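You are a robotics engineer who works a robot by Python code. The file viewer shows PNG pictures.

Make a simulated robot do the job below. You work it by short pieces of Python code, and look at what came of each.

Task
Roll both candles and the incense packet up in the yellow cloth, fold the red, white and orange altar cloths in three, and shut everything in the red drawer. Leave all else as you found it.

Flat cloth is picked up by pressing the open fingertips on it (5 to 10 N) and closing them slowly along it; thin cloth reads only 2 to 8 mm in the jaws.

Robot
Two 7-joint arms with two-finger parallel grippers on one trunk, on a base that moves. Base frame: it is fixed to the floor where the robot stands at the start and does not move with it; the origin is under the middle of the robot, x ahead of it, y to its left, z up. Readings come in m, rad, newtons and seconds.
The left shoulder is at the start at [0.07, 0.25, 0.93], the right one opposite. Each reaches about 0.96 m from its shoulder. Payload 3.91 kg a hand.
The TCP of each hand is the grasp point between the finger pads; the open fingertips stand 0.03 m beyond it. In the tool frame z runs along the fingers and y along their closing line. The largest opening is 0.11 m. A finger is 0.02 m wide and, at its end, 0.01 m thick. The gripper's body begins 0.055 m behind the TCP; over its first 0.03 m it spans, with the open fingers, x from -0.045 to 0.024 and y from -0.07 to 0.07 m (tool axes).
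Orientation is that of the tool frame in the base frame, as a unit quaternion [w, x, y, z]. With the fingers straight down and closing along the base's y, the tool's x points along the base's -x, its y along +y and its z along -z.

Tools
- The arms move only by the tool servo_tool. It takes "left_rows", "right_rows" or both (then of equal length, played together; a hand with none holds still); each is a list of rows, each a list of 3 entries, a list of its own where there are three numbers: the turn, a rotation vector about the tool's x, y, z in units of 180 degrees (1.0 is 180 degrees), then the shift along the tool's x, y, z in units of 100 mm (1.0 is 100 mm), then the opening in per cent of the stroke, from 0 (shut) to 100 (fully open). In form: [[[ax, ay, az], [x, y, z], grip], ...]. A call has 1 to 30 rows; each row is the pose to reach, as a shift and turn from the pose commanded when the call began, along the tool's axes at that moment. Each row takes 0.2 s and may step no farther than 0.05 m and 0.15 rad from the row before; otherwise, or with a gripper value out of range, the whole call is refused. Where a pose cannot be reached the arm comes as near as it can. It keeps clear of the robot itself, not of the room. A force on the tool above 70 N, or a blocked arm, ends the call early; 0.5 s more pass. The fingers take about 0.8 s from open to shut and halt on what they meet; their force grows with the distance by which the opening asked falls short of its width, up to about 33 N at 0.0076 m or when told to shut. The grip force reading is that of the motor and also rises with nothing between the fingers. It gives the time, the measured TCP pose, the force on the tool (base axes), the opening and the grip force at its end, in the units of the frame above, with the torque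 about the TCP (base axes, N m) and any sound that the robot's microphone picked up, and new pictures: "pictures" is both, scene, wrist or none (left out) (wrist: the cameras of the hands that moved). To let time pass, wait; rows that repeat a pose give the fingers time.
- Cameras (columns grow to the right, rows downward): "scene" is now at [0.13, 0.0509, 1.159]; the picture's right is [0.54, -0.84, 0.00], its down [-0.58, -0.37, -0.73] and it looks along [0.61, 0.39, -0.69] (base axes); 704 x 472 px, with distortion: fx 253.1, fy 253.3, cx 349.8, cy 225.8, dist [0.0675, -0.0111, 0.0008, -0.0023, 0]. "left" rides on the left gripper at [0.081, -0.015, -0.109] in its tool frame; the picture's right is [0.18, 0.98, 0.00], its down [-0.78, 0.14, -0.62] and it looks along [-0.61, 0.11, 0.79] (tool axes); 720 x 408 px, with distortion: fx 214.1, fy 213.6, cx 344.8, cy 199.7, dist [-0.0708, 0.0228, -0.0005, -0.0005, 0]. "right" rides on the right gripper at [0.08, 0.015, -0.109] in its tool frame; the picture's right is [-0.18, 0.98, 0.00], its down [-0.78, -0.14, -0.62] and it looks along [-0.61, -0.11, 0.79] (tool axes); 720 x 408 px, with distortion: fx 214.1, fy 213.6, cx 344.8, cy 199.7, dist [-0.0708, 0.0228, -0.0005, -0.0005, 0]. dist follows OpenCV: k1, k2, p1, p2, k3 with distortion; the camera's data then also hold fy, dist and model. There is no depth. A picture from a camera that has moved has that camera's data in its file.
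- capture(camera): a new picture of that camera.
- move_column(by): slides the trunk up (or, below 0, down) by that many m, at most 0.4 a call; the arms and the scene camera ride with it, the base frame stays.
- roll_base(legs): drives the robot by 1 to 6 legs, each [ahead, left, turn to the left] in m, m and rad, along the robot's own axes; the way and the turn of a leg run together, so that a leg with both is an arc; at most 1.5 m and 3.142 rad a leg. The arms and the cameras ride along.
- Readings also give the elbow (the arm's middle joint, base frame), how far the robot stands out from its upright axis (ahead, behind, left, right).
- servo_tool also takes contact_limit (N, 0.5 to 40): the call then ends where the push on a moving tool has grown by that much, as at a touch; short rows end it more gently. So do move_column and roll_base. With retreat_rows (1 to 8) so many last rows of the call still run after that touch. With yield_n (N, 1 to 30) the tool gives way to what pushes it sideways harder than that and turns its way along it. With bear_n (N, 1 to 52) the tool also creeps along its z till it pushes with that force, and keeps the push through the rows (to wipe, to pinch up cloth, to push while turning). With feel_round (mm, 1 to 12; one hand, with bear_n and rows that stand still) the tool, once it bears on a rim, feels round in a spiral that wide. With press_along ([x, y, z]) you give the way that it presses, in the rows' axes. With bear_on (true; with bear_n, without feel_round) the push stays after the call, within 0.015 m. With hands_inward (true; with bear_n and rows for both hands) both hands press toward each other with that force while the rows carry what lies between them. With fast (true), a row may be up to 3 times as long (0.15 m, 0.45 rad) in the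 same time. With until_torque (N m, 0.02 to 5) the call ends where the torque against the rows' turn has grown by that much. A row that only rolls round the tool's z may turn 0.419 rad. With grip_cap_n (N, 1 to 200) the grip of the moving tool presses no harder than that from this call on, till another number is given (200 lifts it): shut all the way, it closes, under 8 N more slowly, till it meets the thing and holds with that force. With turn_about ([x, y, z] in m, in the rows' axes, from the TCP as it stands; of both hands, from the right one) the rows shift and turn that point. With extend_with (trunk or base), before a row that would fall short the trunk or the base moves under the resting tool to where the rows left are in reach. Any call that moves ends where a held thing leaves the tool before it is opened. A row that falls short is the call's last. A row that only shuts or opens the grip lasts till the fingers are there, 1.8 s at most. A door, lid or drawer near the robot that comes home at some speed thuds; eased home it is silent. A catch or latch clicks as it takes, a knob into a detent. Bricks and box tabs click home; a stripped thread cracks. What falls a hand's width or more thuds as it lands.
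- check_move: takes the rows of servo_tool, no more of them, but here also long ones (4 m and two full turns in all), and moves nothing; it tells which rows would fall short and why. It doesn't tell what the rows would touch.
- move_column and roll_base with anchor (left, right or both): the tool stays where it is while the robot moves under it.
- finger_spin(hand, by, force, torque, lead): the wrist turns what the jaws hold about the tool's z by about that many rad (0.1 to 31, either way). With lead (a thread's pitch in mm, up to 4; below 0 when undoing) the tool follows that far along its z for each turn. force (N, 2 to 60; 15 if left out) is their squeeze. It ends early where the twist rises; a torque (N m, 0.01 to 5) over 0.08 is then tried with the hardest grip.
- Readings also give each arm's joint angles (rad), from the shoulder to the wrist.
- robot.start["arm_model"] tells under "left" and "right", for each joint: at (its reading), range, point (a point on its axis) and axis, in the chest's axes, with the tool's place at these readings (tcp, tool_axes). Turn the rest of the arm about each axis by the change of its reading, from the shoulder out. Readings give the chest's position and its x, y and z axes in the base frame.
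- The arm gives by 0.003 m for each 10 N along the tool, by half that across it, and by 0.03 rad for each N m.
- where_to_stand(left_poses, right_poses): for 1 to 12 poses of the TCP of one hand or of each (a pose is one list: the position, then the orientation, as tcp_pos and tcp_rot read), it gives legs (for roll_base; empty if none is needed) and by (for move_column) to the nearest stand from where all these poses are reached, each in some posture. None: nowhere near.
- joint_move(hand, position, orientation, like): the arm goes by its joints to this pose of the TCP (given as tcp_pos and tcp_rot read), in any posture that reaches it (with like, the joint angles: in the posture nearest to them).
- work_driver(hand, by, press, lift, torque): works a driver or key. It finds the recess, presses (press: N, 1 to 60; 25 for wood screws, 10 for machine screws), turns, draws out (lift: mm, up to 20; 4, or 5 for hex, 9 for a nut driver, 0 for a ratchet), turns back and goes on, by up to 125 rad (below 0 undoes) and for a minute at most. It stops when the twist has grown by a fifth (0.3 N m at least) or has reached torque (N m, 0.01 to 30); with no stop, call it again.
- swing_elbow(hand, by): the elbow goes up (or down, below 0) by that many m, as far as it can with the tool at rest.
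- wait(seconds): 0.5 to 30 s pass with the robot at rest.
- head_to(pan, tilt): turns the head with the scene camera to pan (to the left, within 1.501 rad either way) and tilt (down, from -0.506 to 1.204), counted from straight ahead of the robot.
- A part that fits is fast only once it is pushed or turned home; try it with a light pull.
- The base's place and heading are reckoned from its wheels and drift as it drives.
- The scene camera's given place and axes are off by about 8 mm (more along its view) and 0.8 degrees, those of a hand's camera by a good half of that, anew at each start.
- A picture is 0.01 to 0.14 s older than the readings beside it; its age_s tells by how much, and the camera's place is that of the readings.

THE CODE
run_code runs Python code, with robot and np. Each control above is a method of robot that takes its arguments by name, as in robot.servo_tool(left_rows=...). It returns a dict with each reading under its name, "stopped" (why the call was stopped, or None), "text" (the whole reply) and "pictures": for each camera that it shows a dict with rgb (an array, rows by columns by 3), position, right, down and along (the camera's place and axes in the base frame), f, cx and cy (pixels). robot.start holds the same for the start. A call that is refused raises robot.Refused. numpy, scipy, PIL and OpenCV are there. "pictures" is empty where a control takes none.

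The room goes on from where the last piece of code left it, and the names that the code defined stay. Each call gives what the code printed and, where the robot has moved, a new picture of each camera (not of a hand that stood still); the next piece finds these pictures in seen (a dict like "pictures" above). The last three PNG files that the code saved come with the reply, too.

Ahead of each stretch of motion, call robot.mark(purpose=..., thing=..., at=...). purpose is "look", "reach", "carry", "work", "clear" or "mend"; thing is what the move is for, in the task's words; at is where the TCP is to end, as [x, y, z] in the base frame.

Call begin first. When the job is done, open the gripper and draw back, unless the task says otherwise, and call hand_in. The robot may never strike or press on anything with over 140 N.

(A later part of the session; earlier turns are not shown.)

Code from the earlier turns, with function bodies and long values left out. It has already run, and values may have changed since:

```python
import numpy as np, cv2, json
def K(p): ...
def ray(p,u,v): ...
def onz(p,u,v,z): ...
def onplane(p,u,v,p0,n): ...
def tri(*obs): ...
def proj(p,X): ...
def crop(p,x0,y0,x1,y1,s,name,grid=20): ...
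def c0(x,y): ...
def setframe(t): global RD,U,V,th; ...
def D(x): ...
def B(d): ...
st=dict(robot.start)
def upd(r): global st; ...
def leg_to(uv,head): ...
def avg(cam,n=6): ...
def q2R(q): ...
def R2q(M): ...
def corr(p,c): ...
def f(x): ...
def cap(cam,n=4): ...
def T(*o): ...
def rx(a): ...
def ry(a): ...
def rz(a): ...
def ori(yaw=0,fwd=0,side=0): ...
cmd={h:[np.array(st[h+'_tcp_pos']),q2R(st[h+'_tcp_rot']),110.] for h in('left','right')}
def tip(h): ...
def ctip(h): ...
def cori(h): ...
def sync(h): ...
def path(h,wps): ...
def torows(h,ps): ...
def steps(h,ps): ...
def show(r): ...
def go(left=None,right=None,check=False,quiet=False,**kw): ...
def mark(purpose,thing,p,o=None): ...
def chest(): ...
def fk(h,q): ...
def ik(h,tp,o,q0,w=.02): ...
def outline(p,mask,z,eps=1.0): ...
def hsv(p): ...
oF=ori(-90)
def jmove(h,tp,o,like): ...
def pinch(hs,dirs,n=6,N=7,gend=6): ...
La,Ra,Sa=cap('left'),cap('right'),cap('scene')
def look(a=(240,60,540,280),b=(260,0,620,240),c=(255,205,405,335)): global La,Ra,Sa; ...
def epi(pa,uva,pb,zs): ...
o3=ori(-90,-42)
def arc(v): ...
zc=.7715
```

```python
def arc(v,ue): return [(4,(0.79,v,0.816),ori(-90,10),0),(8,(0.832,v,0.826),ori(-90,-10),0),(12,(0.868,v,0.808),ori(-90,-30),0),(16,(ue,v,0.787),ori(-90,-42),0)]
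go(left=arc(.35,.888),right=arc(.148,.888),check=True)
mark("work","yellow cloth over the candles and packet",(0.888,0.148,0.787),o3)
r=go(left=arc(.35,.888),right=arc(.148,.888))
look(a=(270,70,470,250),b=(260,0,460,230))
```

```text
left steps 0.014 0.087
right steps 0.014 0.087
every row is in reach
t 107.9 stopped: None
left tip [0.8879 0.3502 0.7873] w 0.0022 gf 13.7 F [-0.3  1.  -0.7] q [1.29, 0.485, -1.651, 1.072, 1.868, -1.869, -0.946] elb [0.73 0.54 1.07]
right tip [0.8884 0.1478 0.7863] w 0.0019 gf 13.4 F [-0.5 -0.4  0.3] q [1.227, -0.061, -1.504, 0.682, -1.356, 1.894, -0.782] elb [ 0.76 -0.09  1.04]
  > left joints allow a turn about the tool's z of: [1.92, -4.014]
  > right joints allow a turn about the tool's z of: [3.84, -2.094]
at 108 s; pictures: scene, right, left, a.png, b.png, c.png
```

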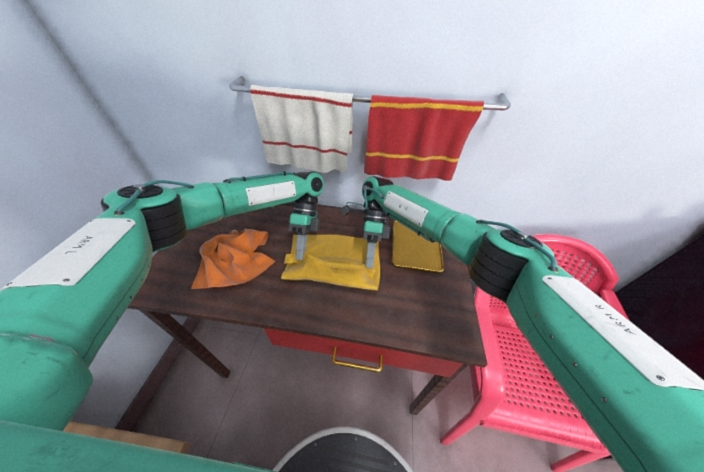

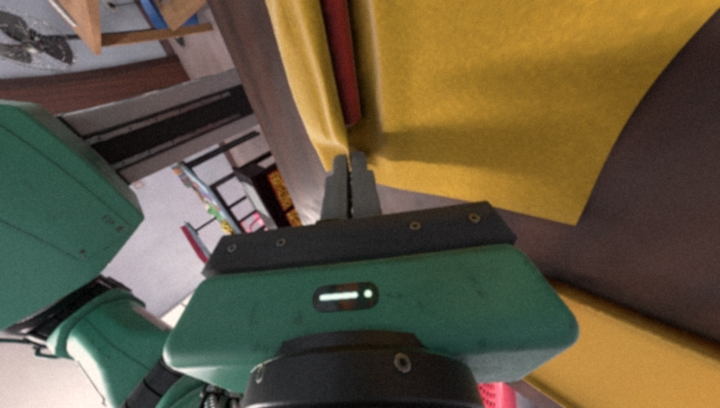

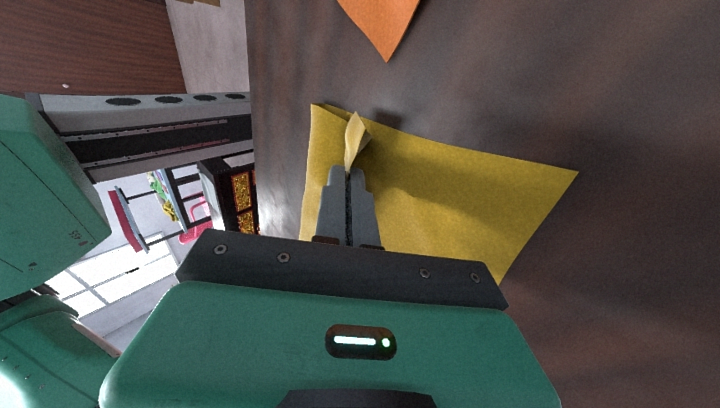

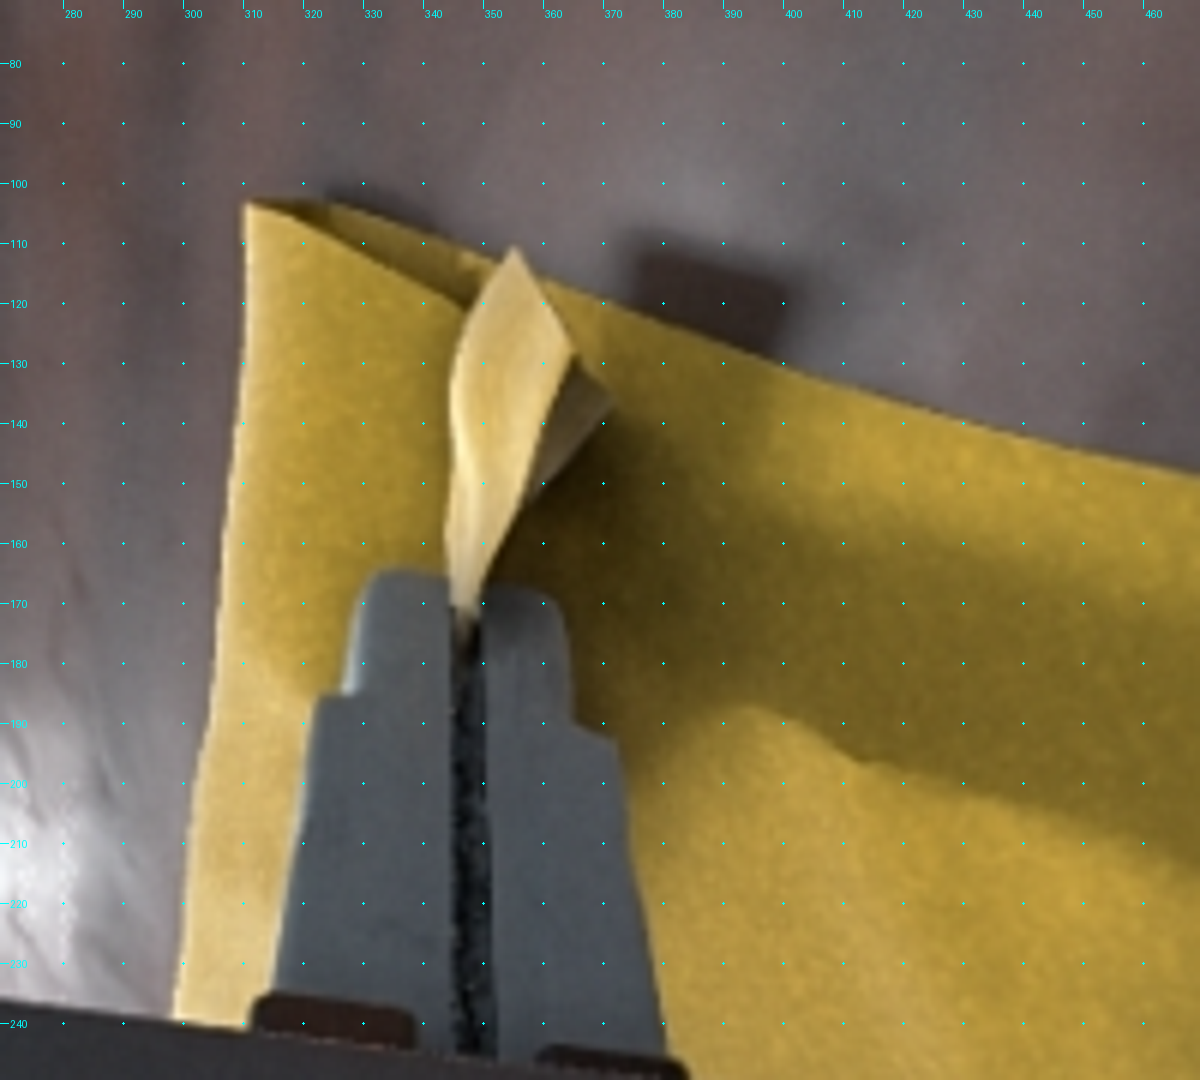

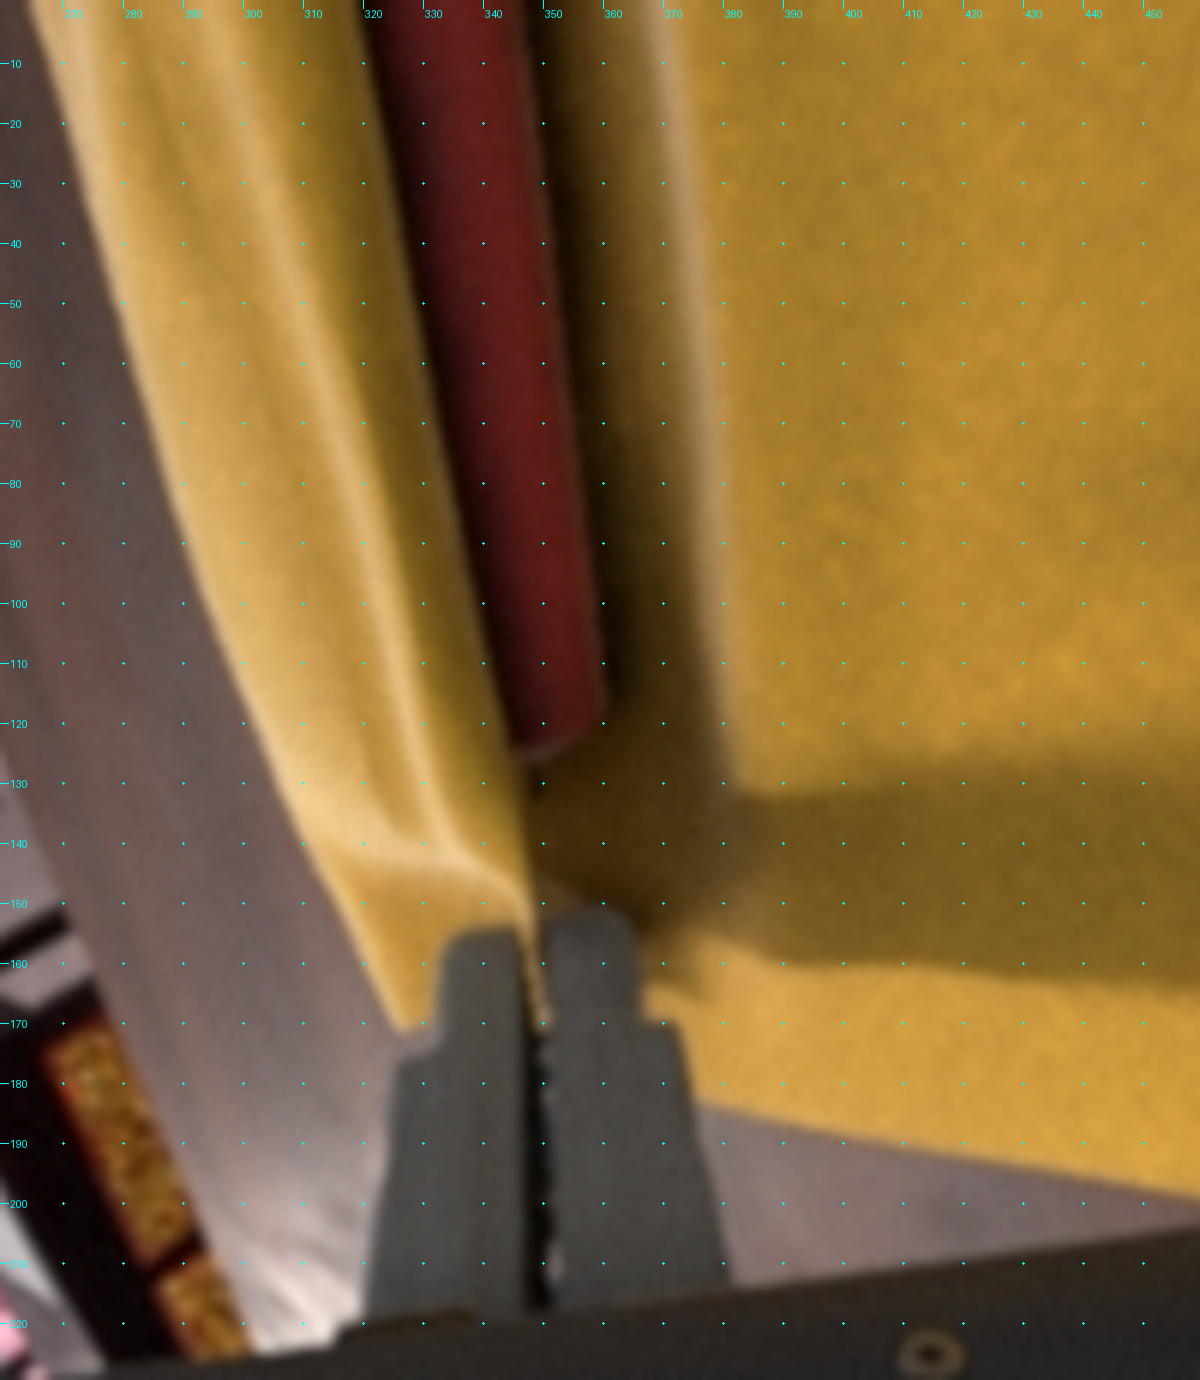

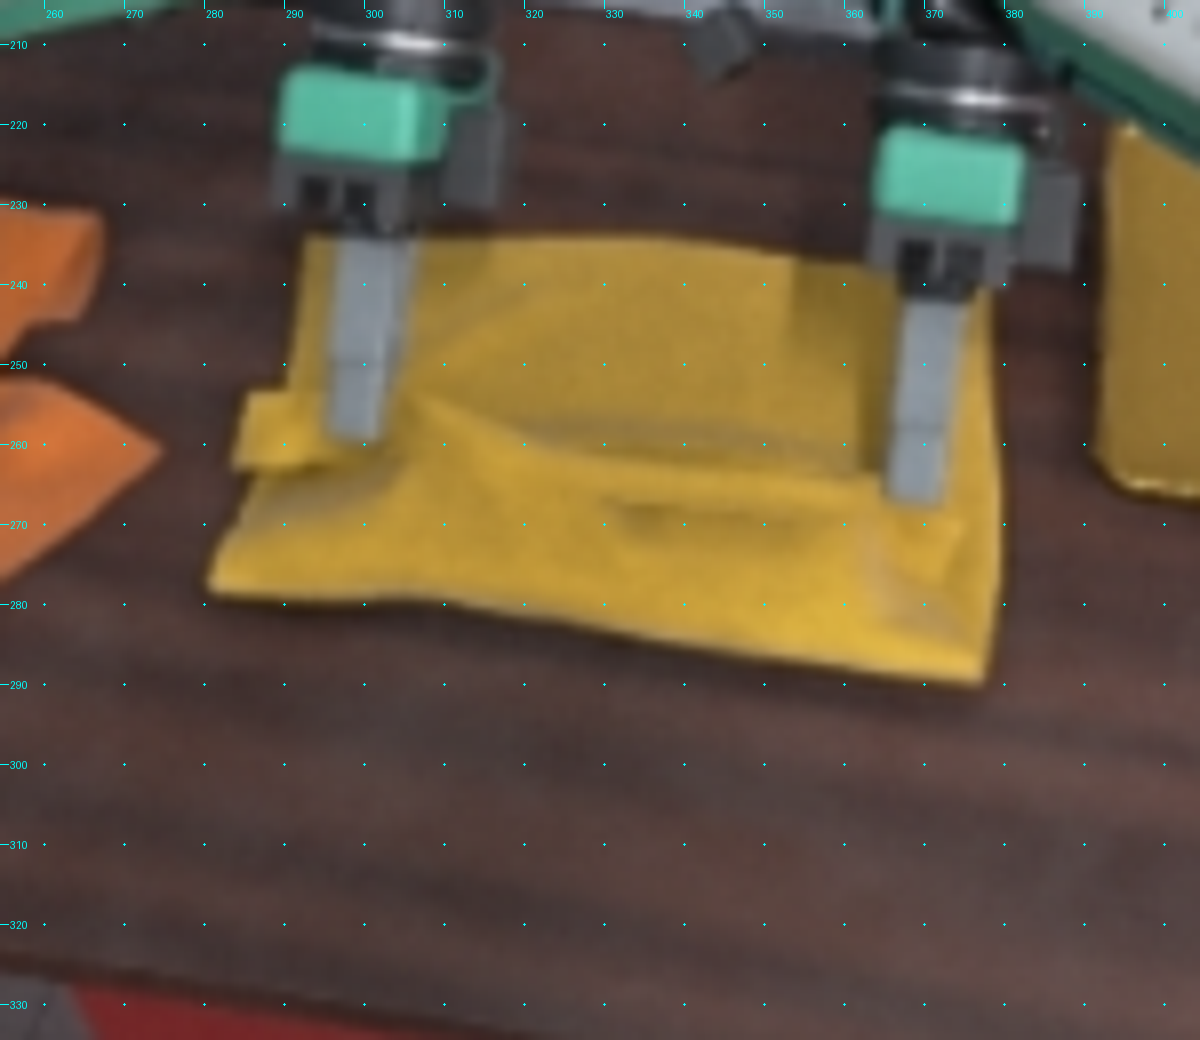

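```python
Lw=[(4,(0.899,0.35,0.776),None,0)];Rw=[(4,(0.899,0.148,0.776),None,0)]
go(left=Lw,right=Rw,check=True)
mark("work","yellow cloth over the candles and packet",(0.899,0.148,0.776),o3)
go(left=Lw,right=Rw,quiet=True)
o5=ori(-90,-10)
Lw=[(2,(0.894,0.35,0.781),None,16),(5,(0.917,0.35,0.80),ori(-90,-33),22),(10,(0.96,0.35,0.81),ori(-90,-5),30)]
Rw=[(2,(0.894,0.148,0.781),None,16),(5,(0.917,0.148,0.80),ori(-90,-33),22),(10,(0.97,0.16,0.81),ori(-90,-5),30)]
go(left=Lw,right=Rw,check=True)
mark("reach","far edge of the yellow cloth",(1.01,0.17,0.762),oF)
r=go(left=Lw,right=Rw)
look(a=(200,40,500,260),b=(200,0,500,230))
```

```text
left steps 0.005 0.0
right steps 0.005 0.0
every row is in reach
left steps 0.012 0.098
right steps 0.012 0.098
every row is in reach
t 111.6 stopped: None
left tip [0.9599 0.3506 0.8107] w 0.03 gf 0.1 F [0.3 0.2 0.4] q [1.398, 0.653, -1.656, 1.435, 1.518, -1.422, -0.777] elb [0.71 0.6  1.11]
right tip [0.9697 0.1598 0.8101] w 0.0296 gf 0.1 F [-0.3 -0.5 -0.2] q [1.356, 0.072, -1.588, 1.07, -1.674, 1.487, -0.571] elb [ 0.77 -0.14  1.08]
  > left joints allow a turn about the tool's z of: [2.094, -3.84]
  > right joints allow a turn about the tool's z of: [3.665, -2.269]
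at 112 s; pictures: scene, right, left, a.png, b.png, c.png
```

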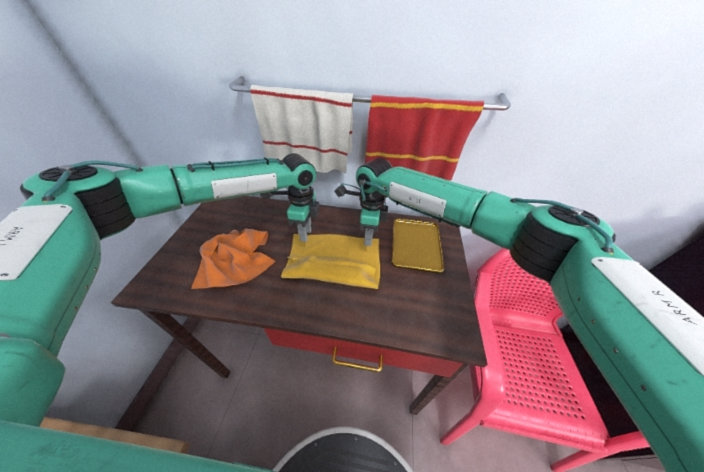

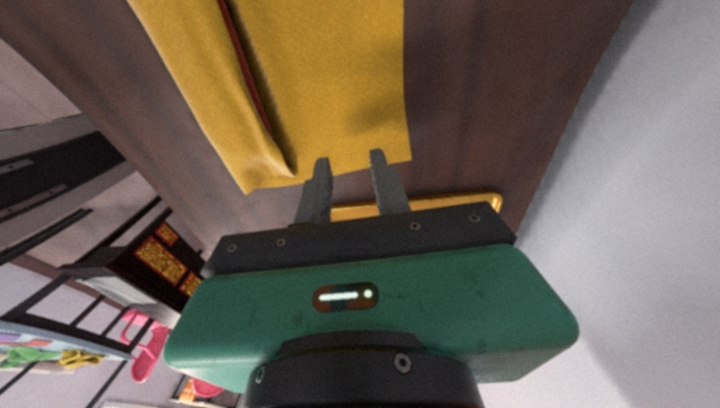

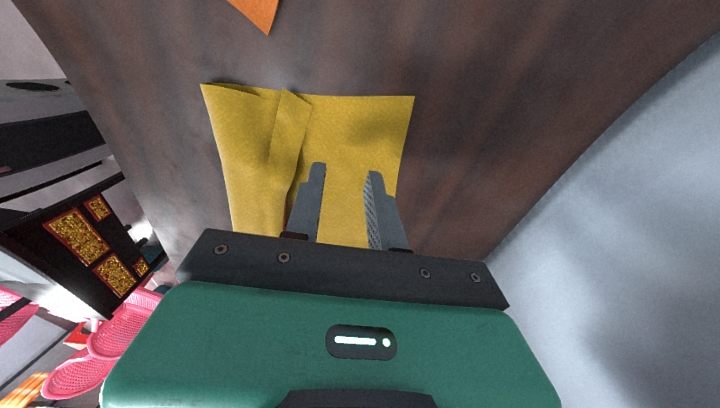

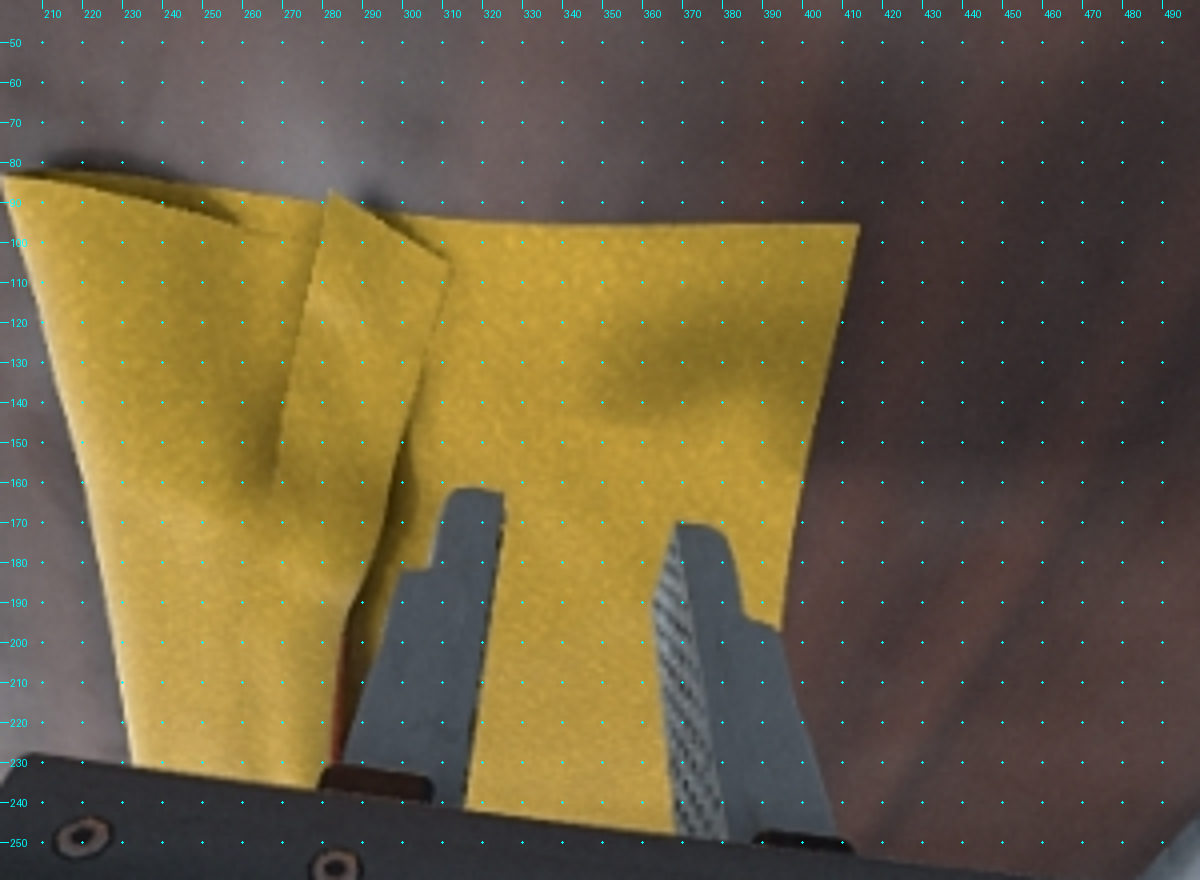

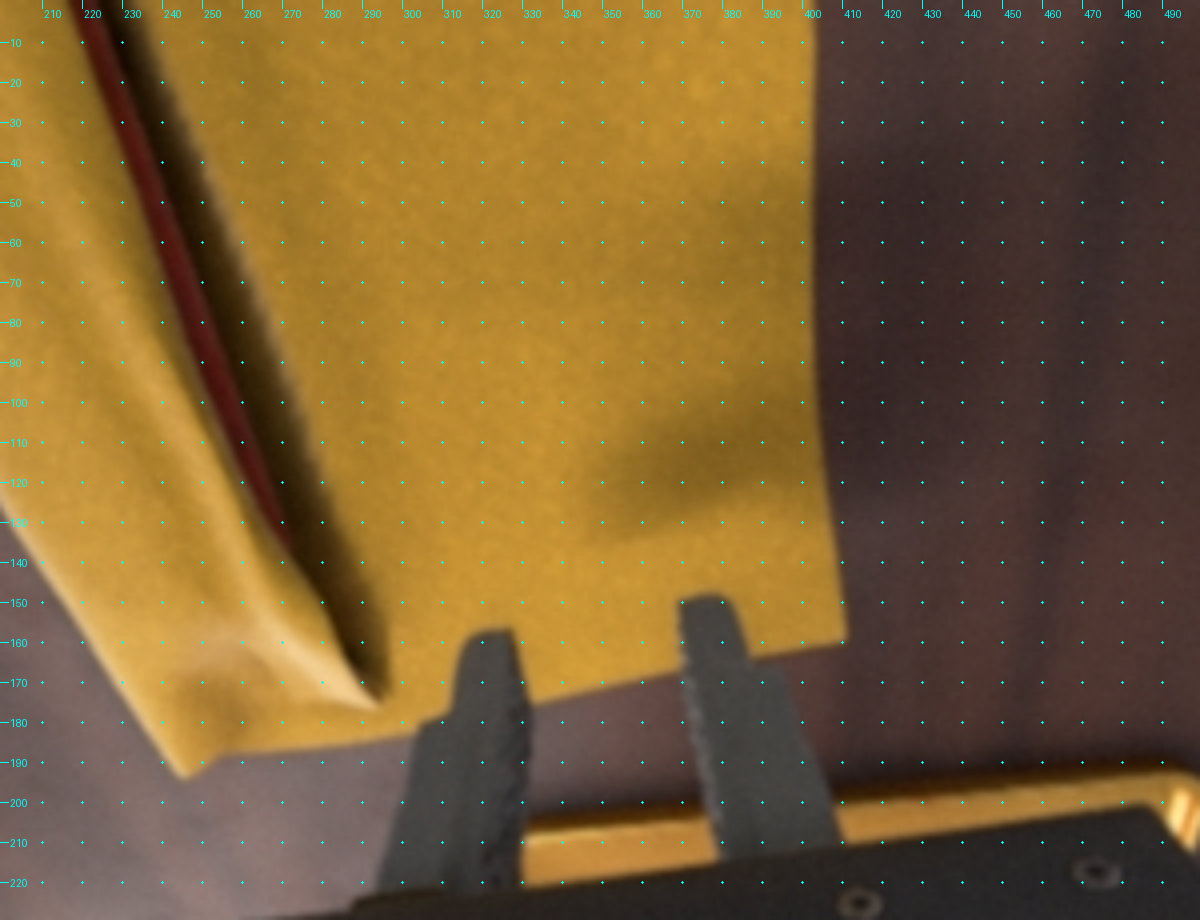

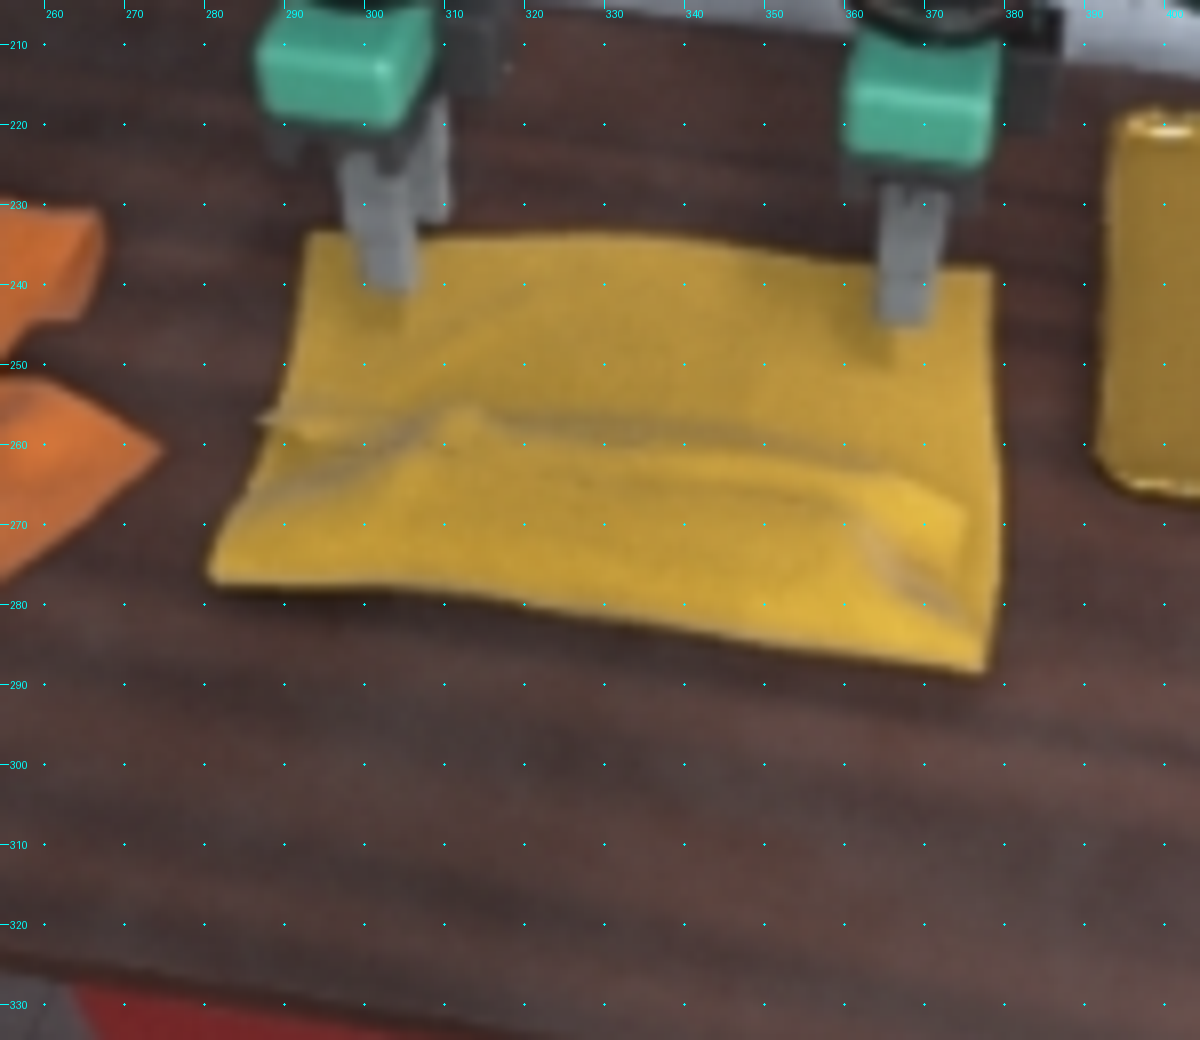

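```python
print('L',[D(onz(La,*uv,.762)) for uv in [(414.5,95.5),(404,140),(397,175),(394.5,197)]])
print('R',[D(onz(Ra,*uv,.762)) for uv in [(411,159.5),(405,110),(402.5,70),(403,10)]])
print('fold',D(onz(La,201,84,.772)),D(onz(La,221,160,.775)),D(onz(La,232,228,.775)),D(onz(Ra,246,194,.772)),D(onz(Ra,200,125,.775)))
print('rim',D(onz(La,285,200,.778)),D(onz(Ra,218,5,.778)),D(onz(Ra,262,125,.778)),'candle far side',D(onz(Ra,226,5,.772)),D(onz(Ra,270,127,.772)))
```

```text
L [array([1.004 , 0.4071, 0.762 ]), array([1.008 , 0.3699, 0.762 ]), array([1.0133, 0.3341, 0.762 ]), array([1.0192, 0.3078, 0.762 ])]
R [array([1.0225, 0.1253, 0.762 ]), array([1.0177, 0.1751, 0.762 ]), array([1.0167, 0.2066, 0.762 ]), array([1.0184, 0.2438, 0.762 ])]
fold [0.834  0.3855 0.772 ] [0.8418 0.3194 0.775 ] [0.839  0.2241 0.775 ] [0.8339 0.1115 0.772 ] [0.8304 0.1973 0.775 ]
rim [0.9067 0.288  0.778 ] [0.8974 0.2697 0.778 ] [0.8929 0.1873 0.778 ] candle far side [0.8998 0.2696 0.772 ] [0.8964 0.1826 0.772 ]
at 112 s; pictures: none, as the robot has not moved
```

```python
mark("reach","far edge of the yellow cloth",(1.003,0.17,0.762),oF)
go(left=[(3,(0.993,0.35,0.785),oF,26),(6,(0.996,0.35,0.765),None,26)],right=[(3,(1.0,0.17,0.785),oF,26),(6,(1.003,0.17,0.764),None,26)],quiet=True)
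def press_pinch(hs,dirs,N=6,cap_=16,over=1.0,gend=7):
    w={}
    for h,d in zip(hs,dirs):
        p=ctip(h);g=cmd[h][2]
        w[h]=[(3,None,None,g),(7,p+np.array(d)*over*(g-gend)/2000,None,gend),(8,None,None,0)]
    return go(**w,bear_n=N,grip_cap_n=cap_)
mark("work","far edge of the yellow cloth",(0.993,0.17,0.762),oF)
r=press_pinch(['left','right'],[(-1,0,0),(-1,0,0)])
look(a=(240,60,440,240),b=(240,0,440,230))
```

```text
t 115.7 stopped: None
left tip [0.9873 0.35   0.7646] w 0.0019 gf 16.7 F [ 1.5 -0.2  6.7] q [1.326, 0.614, -1.656, 1.351, 1.415, -1.302, -0.791] elb [0.71 0.58 1.09]
right tip [0.9939 0.1698 0.7613] w 0.0019 gf 14.0 F [1.1 0.7 6.1] q [1.306, 0.012, -1.634, 0.953, -1.761, 1.363, -0.604] elb [ 0.77 -0.12  1.06]
  > left joints allow a turn about the tool's z of: [2.094, -3.84]
  > right joints allow a turn about the tool's z of: [3.665, -2.269]
at 116 s; pictures: scene, right, left, a.png, b.png, c.png
```

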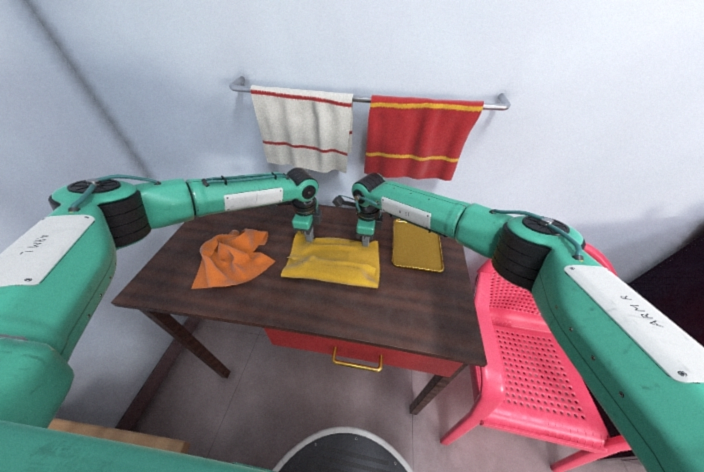

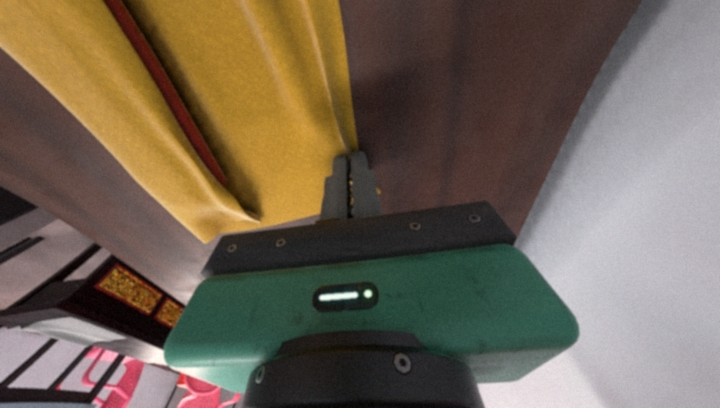

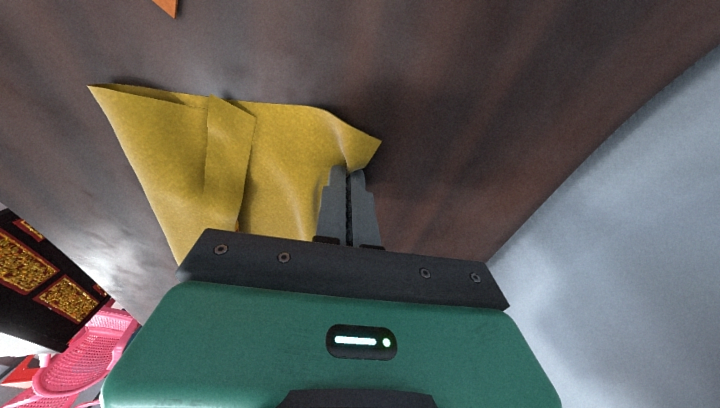

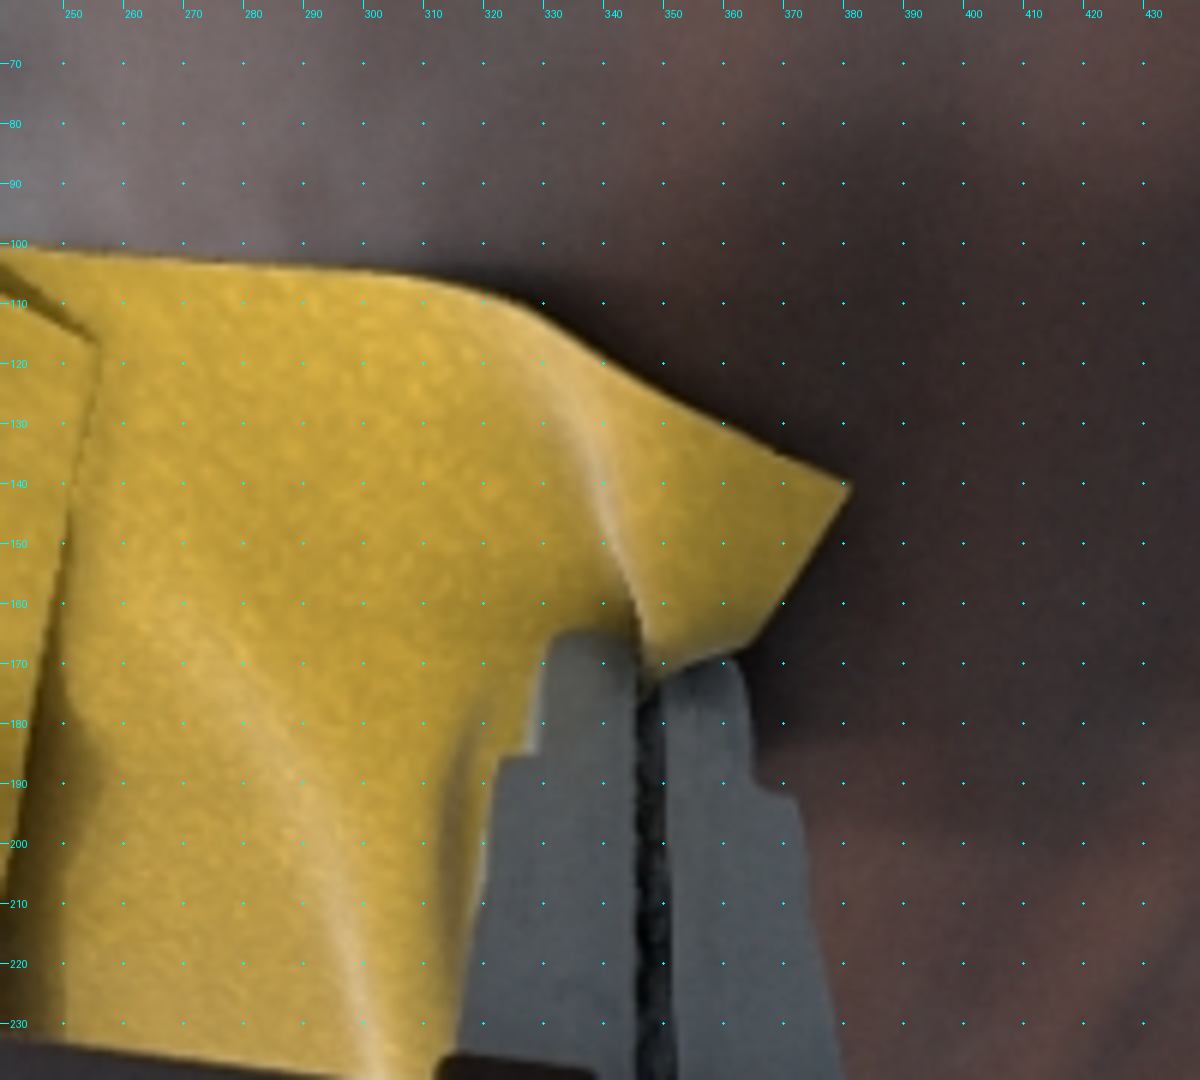

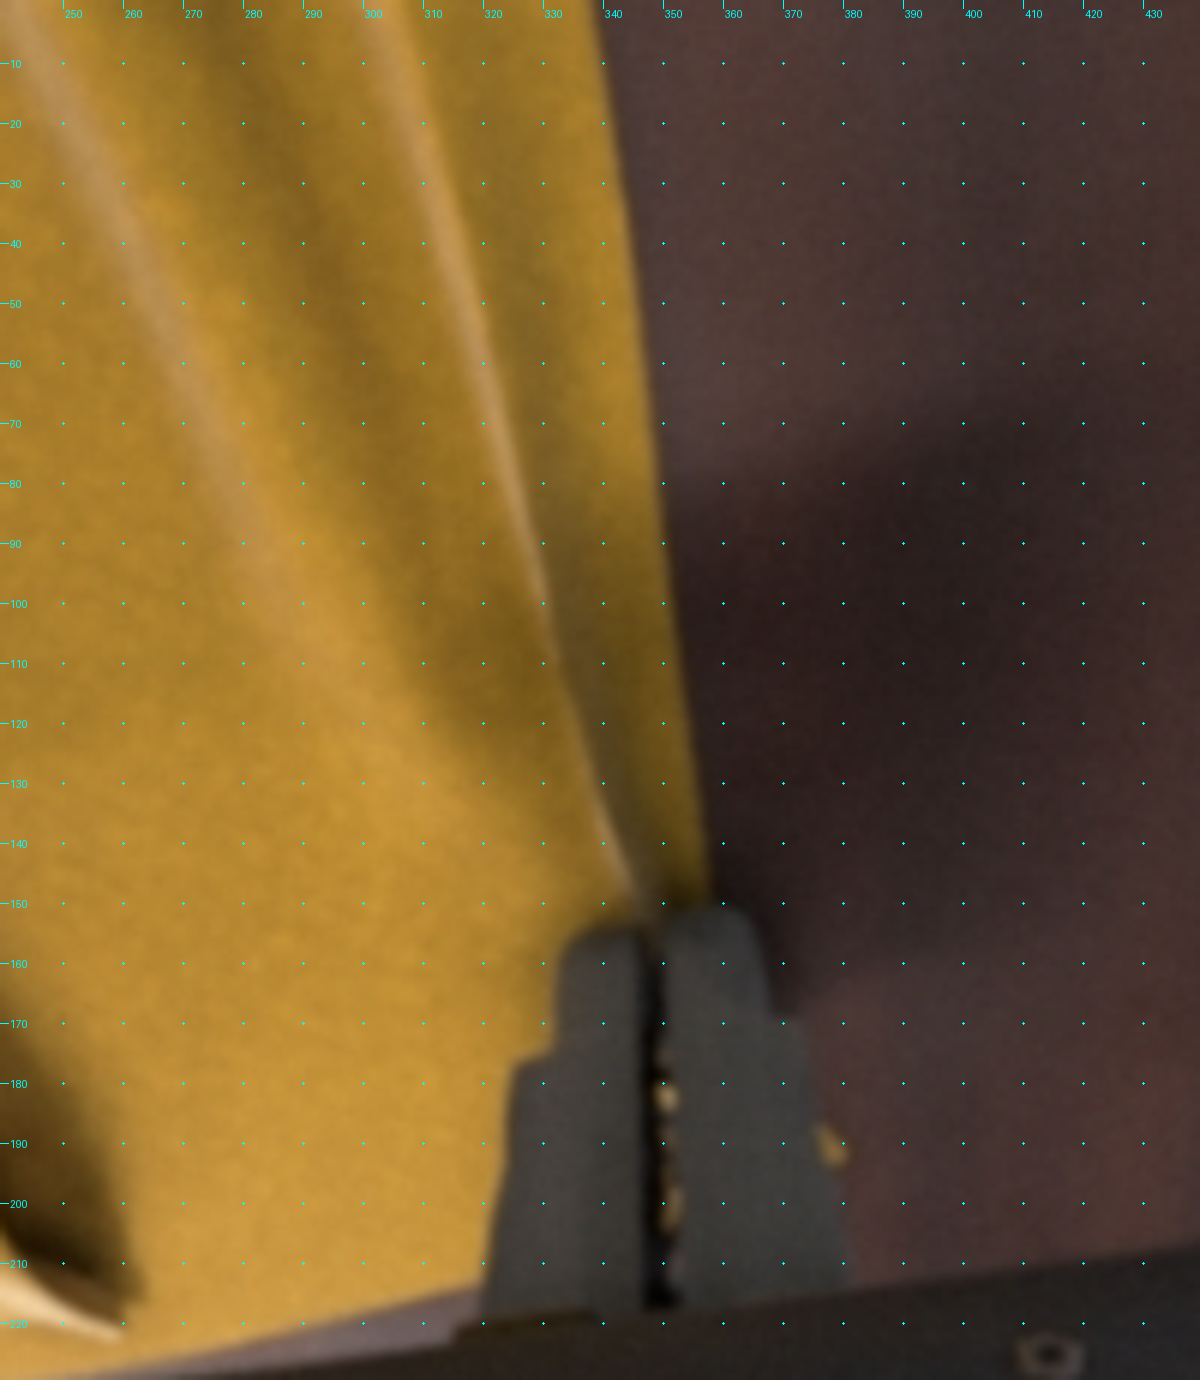

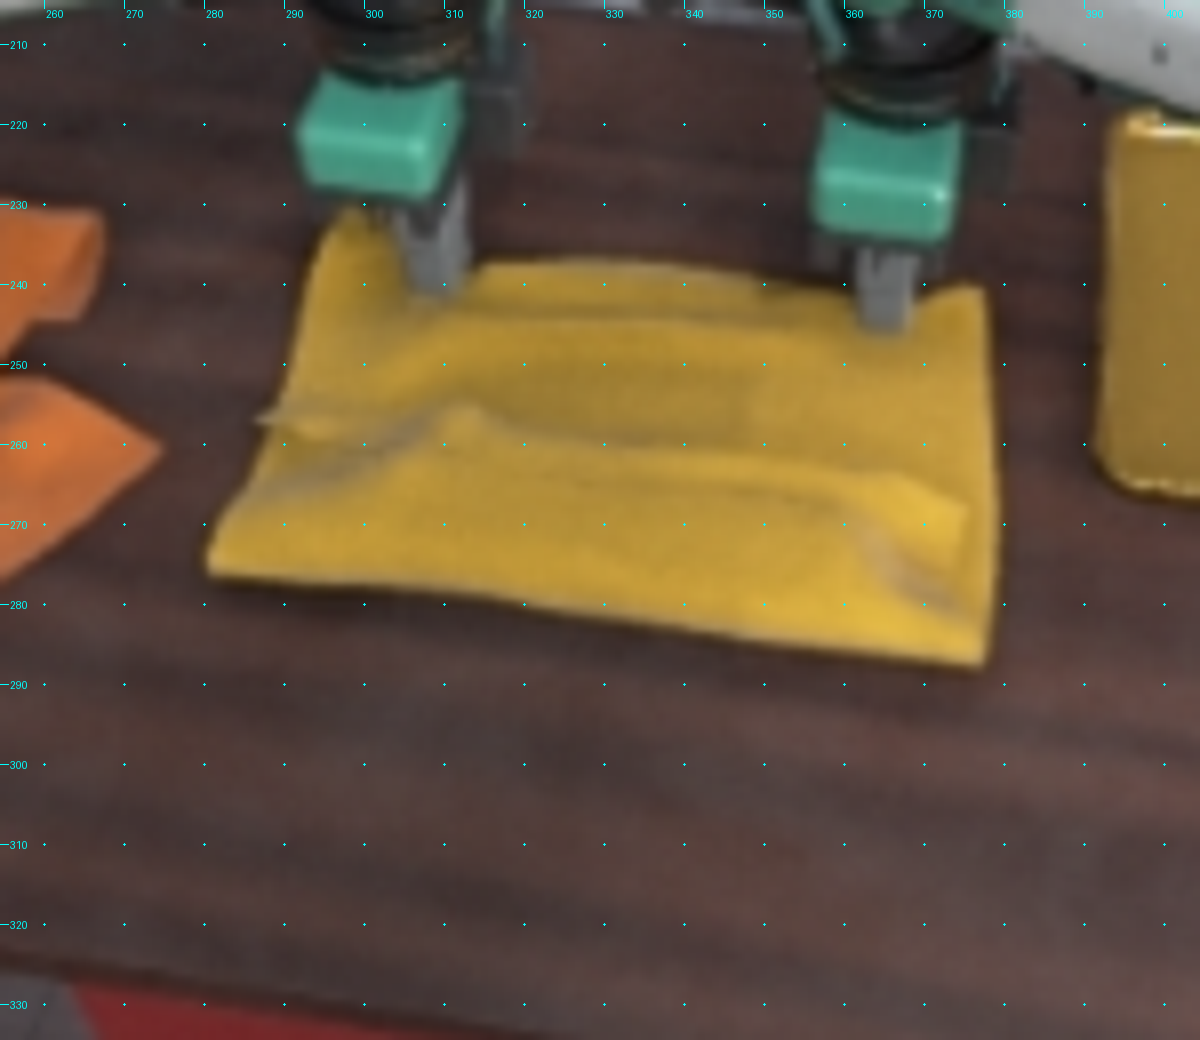

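```python
def arc(v,L):
    w=[]
    for k,(a,f) in enumerate([(20,4),(45,12),(70,21),(95,30),(120,38),(145,46),(170,52)]):
        t=np.radians(a);r=.0135;c=np.array([.889,.7765]);T_=c+r*np.array([np.sin(t),-np.cos(t)]);p=T_+(L-r*t)*np.array([np.cos(t),np.sin(t)])
        w.append((2*k+3,(p[0],v,p[1]),ori(-90,f),0))
    return w
Lw=arc(.35,.100)+[(18,(0.829,.35,.789),ori(-90,55),0)];Rw=arc(.17,.107)+[(18,(0.823,.17,.787),ori(-90,55),0)]
print([np.round(w[1],3) for w in Lw])
go(left=Lw,right=Rw,check=True)
for h,w in(('left',Lw),('right',Rw)):
    q=np.array(st[h+'_joint angles'])
    for a in w: q,e,el=ik(h,a[1],a[2],q)
    print(q,e,el)
```

```text
[array([0.983, 0.35 , 0.796]), array([0.962, 0.35 , 0.83 ]), array([0.93, 0.35, 0.85]), array([0.896, 0.35 , 0.855]), array([0.865, 0.35 , 0.845]), array([0.843, 0.35 , 0.825]), array([0.832, 0.35 , 0.8  ]), array([0.829, 0.35 , 0.789])]
left steps 0.022 0.079
right steps 0.024 0.079
every row is in reach
[ 0.9893  0.9903 -1.7843  2.2552 -0.1558 -1.2786  0.1672] 5.1073248263680024e-05 [0.5808 0.6931 1.0372]
[ 1.3846  0.0415 -2.1484  1.9278 -2.8123  1.6464  0.6376] 0.00013272473832919802 [ 0.7737 -0.1314  1.0843]
at 116 s; pictures: scene
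```

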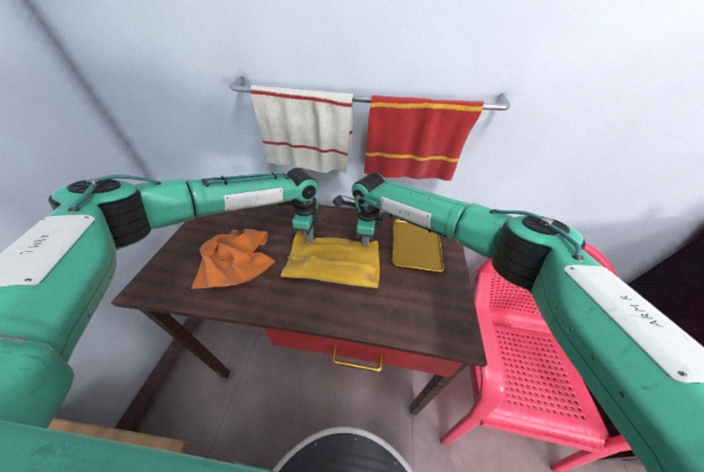

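```python
def fixlean(w,m): return [(t,p,ori(-90,min(m,f)),g) for (t,p,o,g),f in zip(w,[4,12,21,30,38,44,48,50])]
Lw,Rw=fixlean(Lw,50),fixlean(Rw,50)
mark("work","yellow cloth round the candles and packet",(0.823,0.17,0.787),ori(-90,50))
r=go(left=Lw,right=Rw)
look(a=(260,60,500,260),b=(260,0,500,230))
```

```text
t 119.7 stopped: None
left tip [0.8279 0.3515 0.7872] w 0.0019 gf 16.9 F [-0.  -1.4  0.4] q [1.068, 0.993, -1.817, 2.265, -0.007, -1.258, 0.138] elb [0.59 0.69 1.05]
right tip [0.8228 0.1687 0.7853] w 0.0019 gf 13.9 F [-0.3  0.3  0.3] q [1.363, 0.094, -2.075, 1.943, -2.759, 1.6, 0.557] elb [ 0.77 -0.15  1.08]
  > left joints allow a turn about the tool's z of: [3.665, -4.712]
  > right joints allow a turn about the tool's z of: [2.618, -4.189]
at 120 s; pictures: scene, right, left, a.png, b.png, c.png
```

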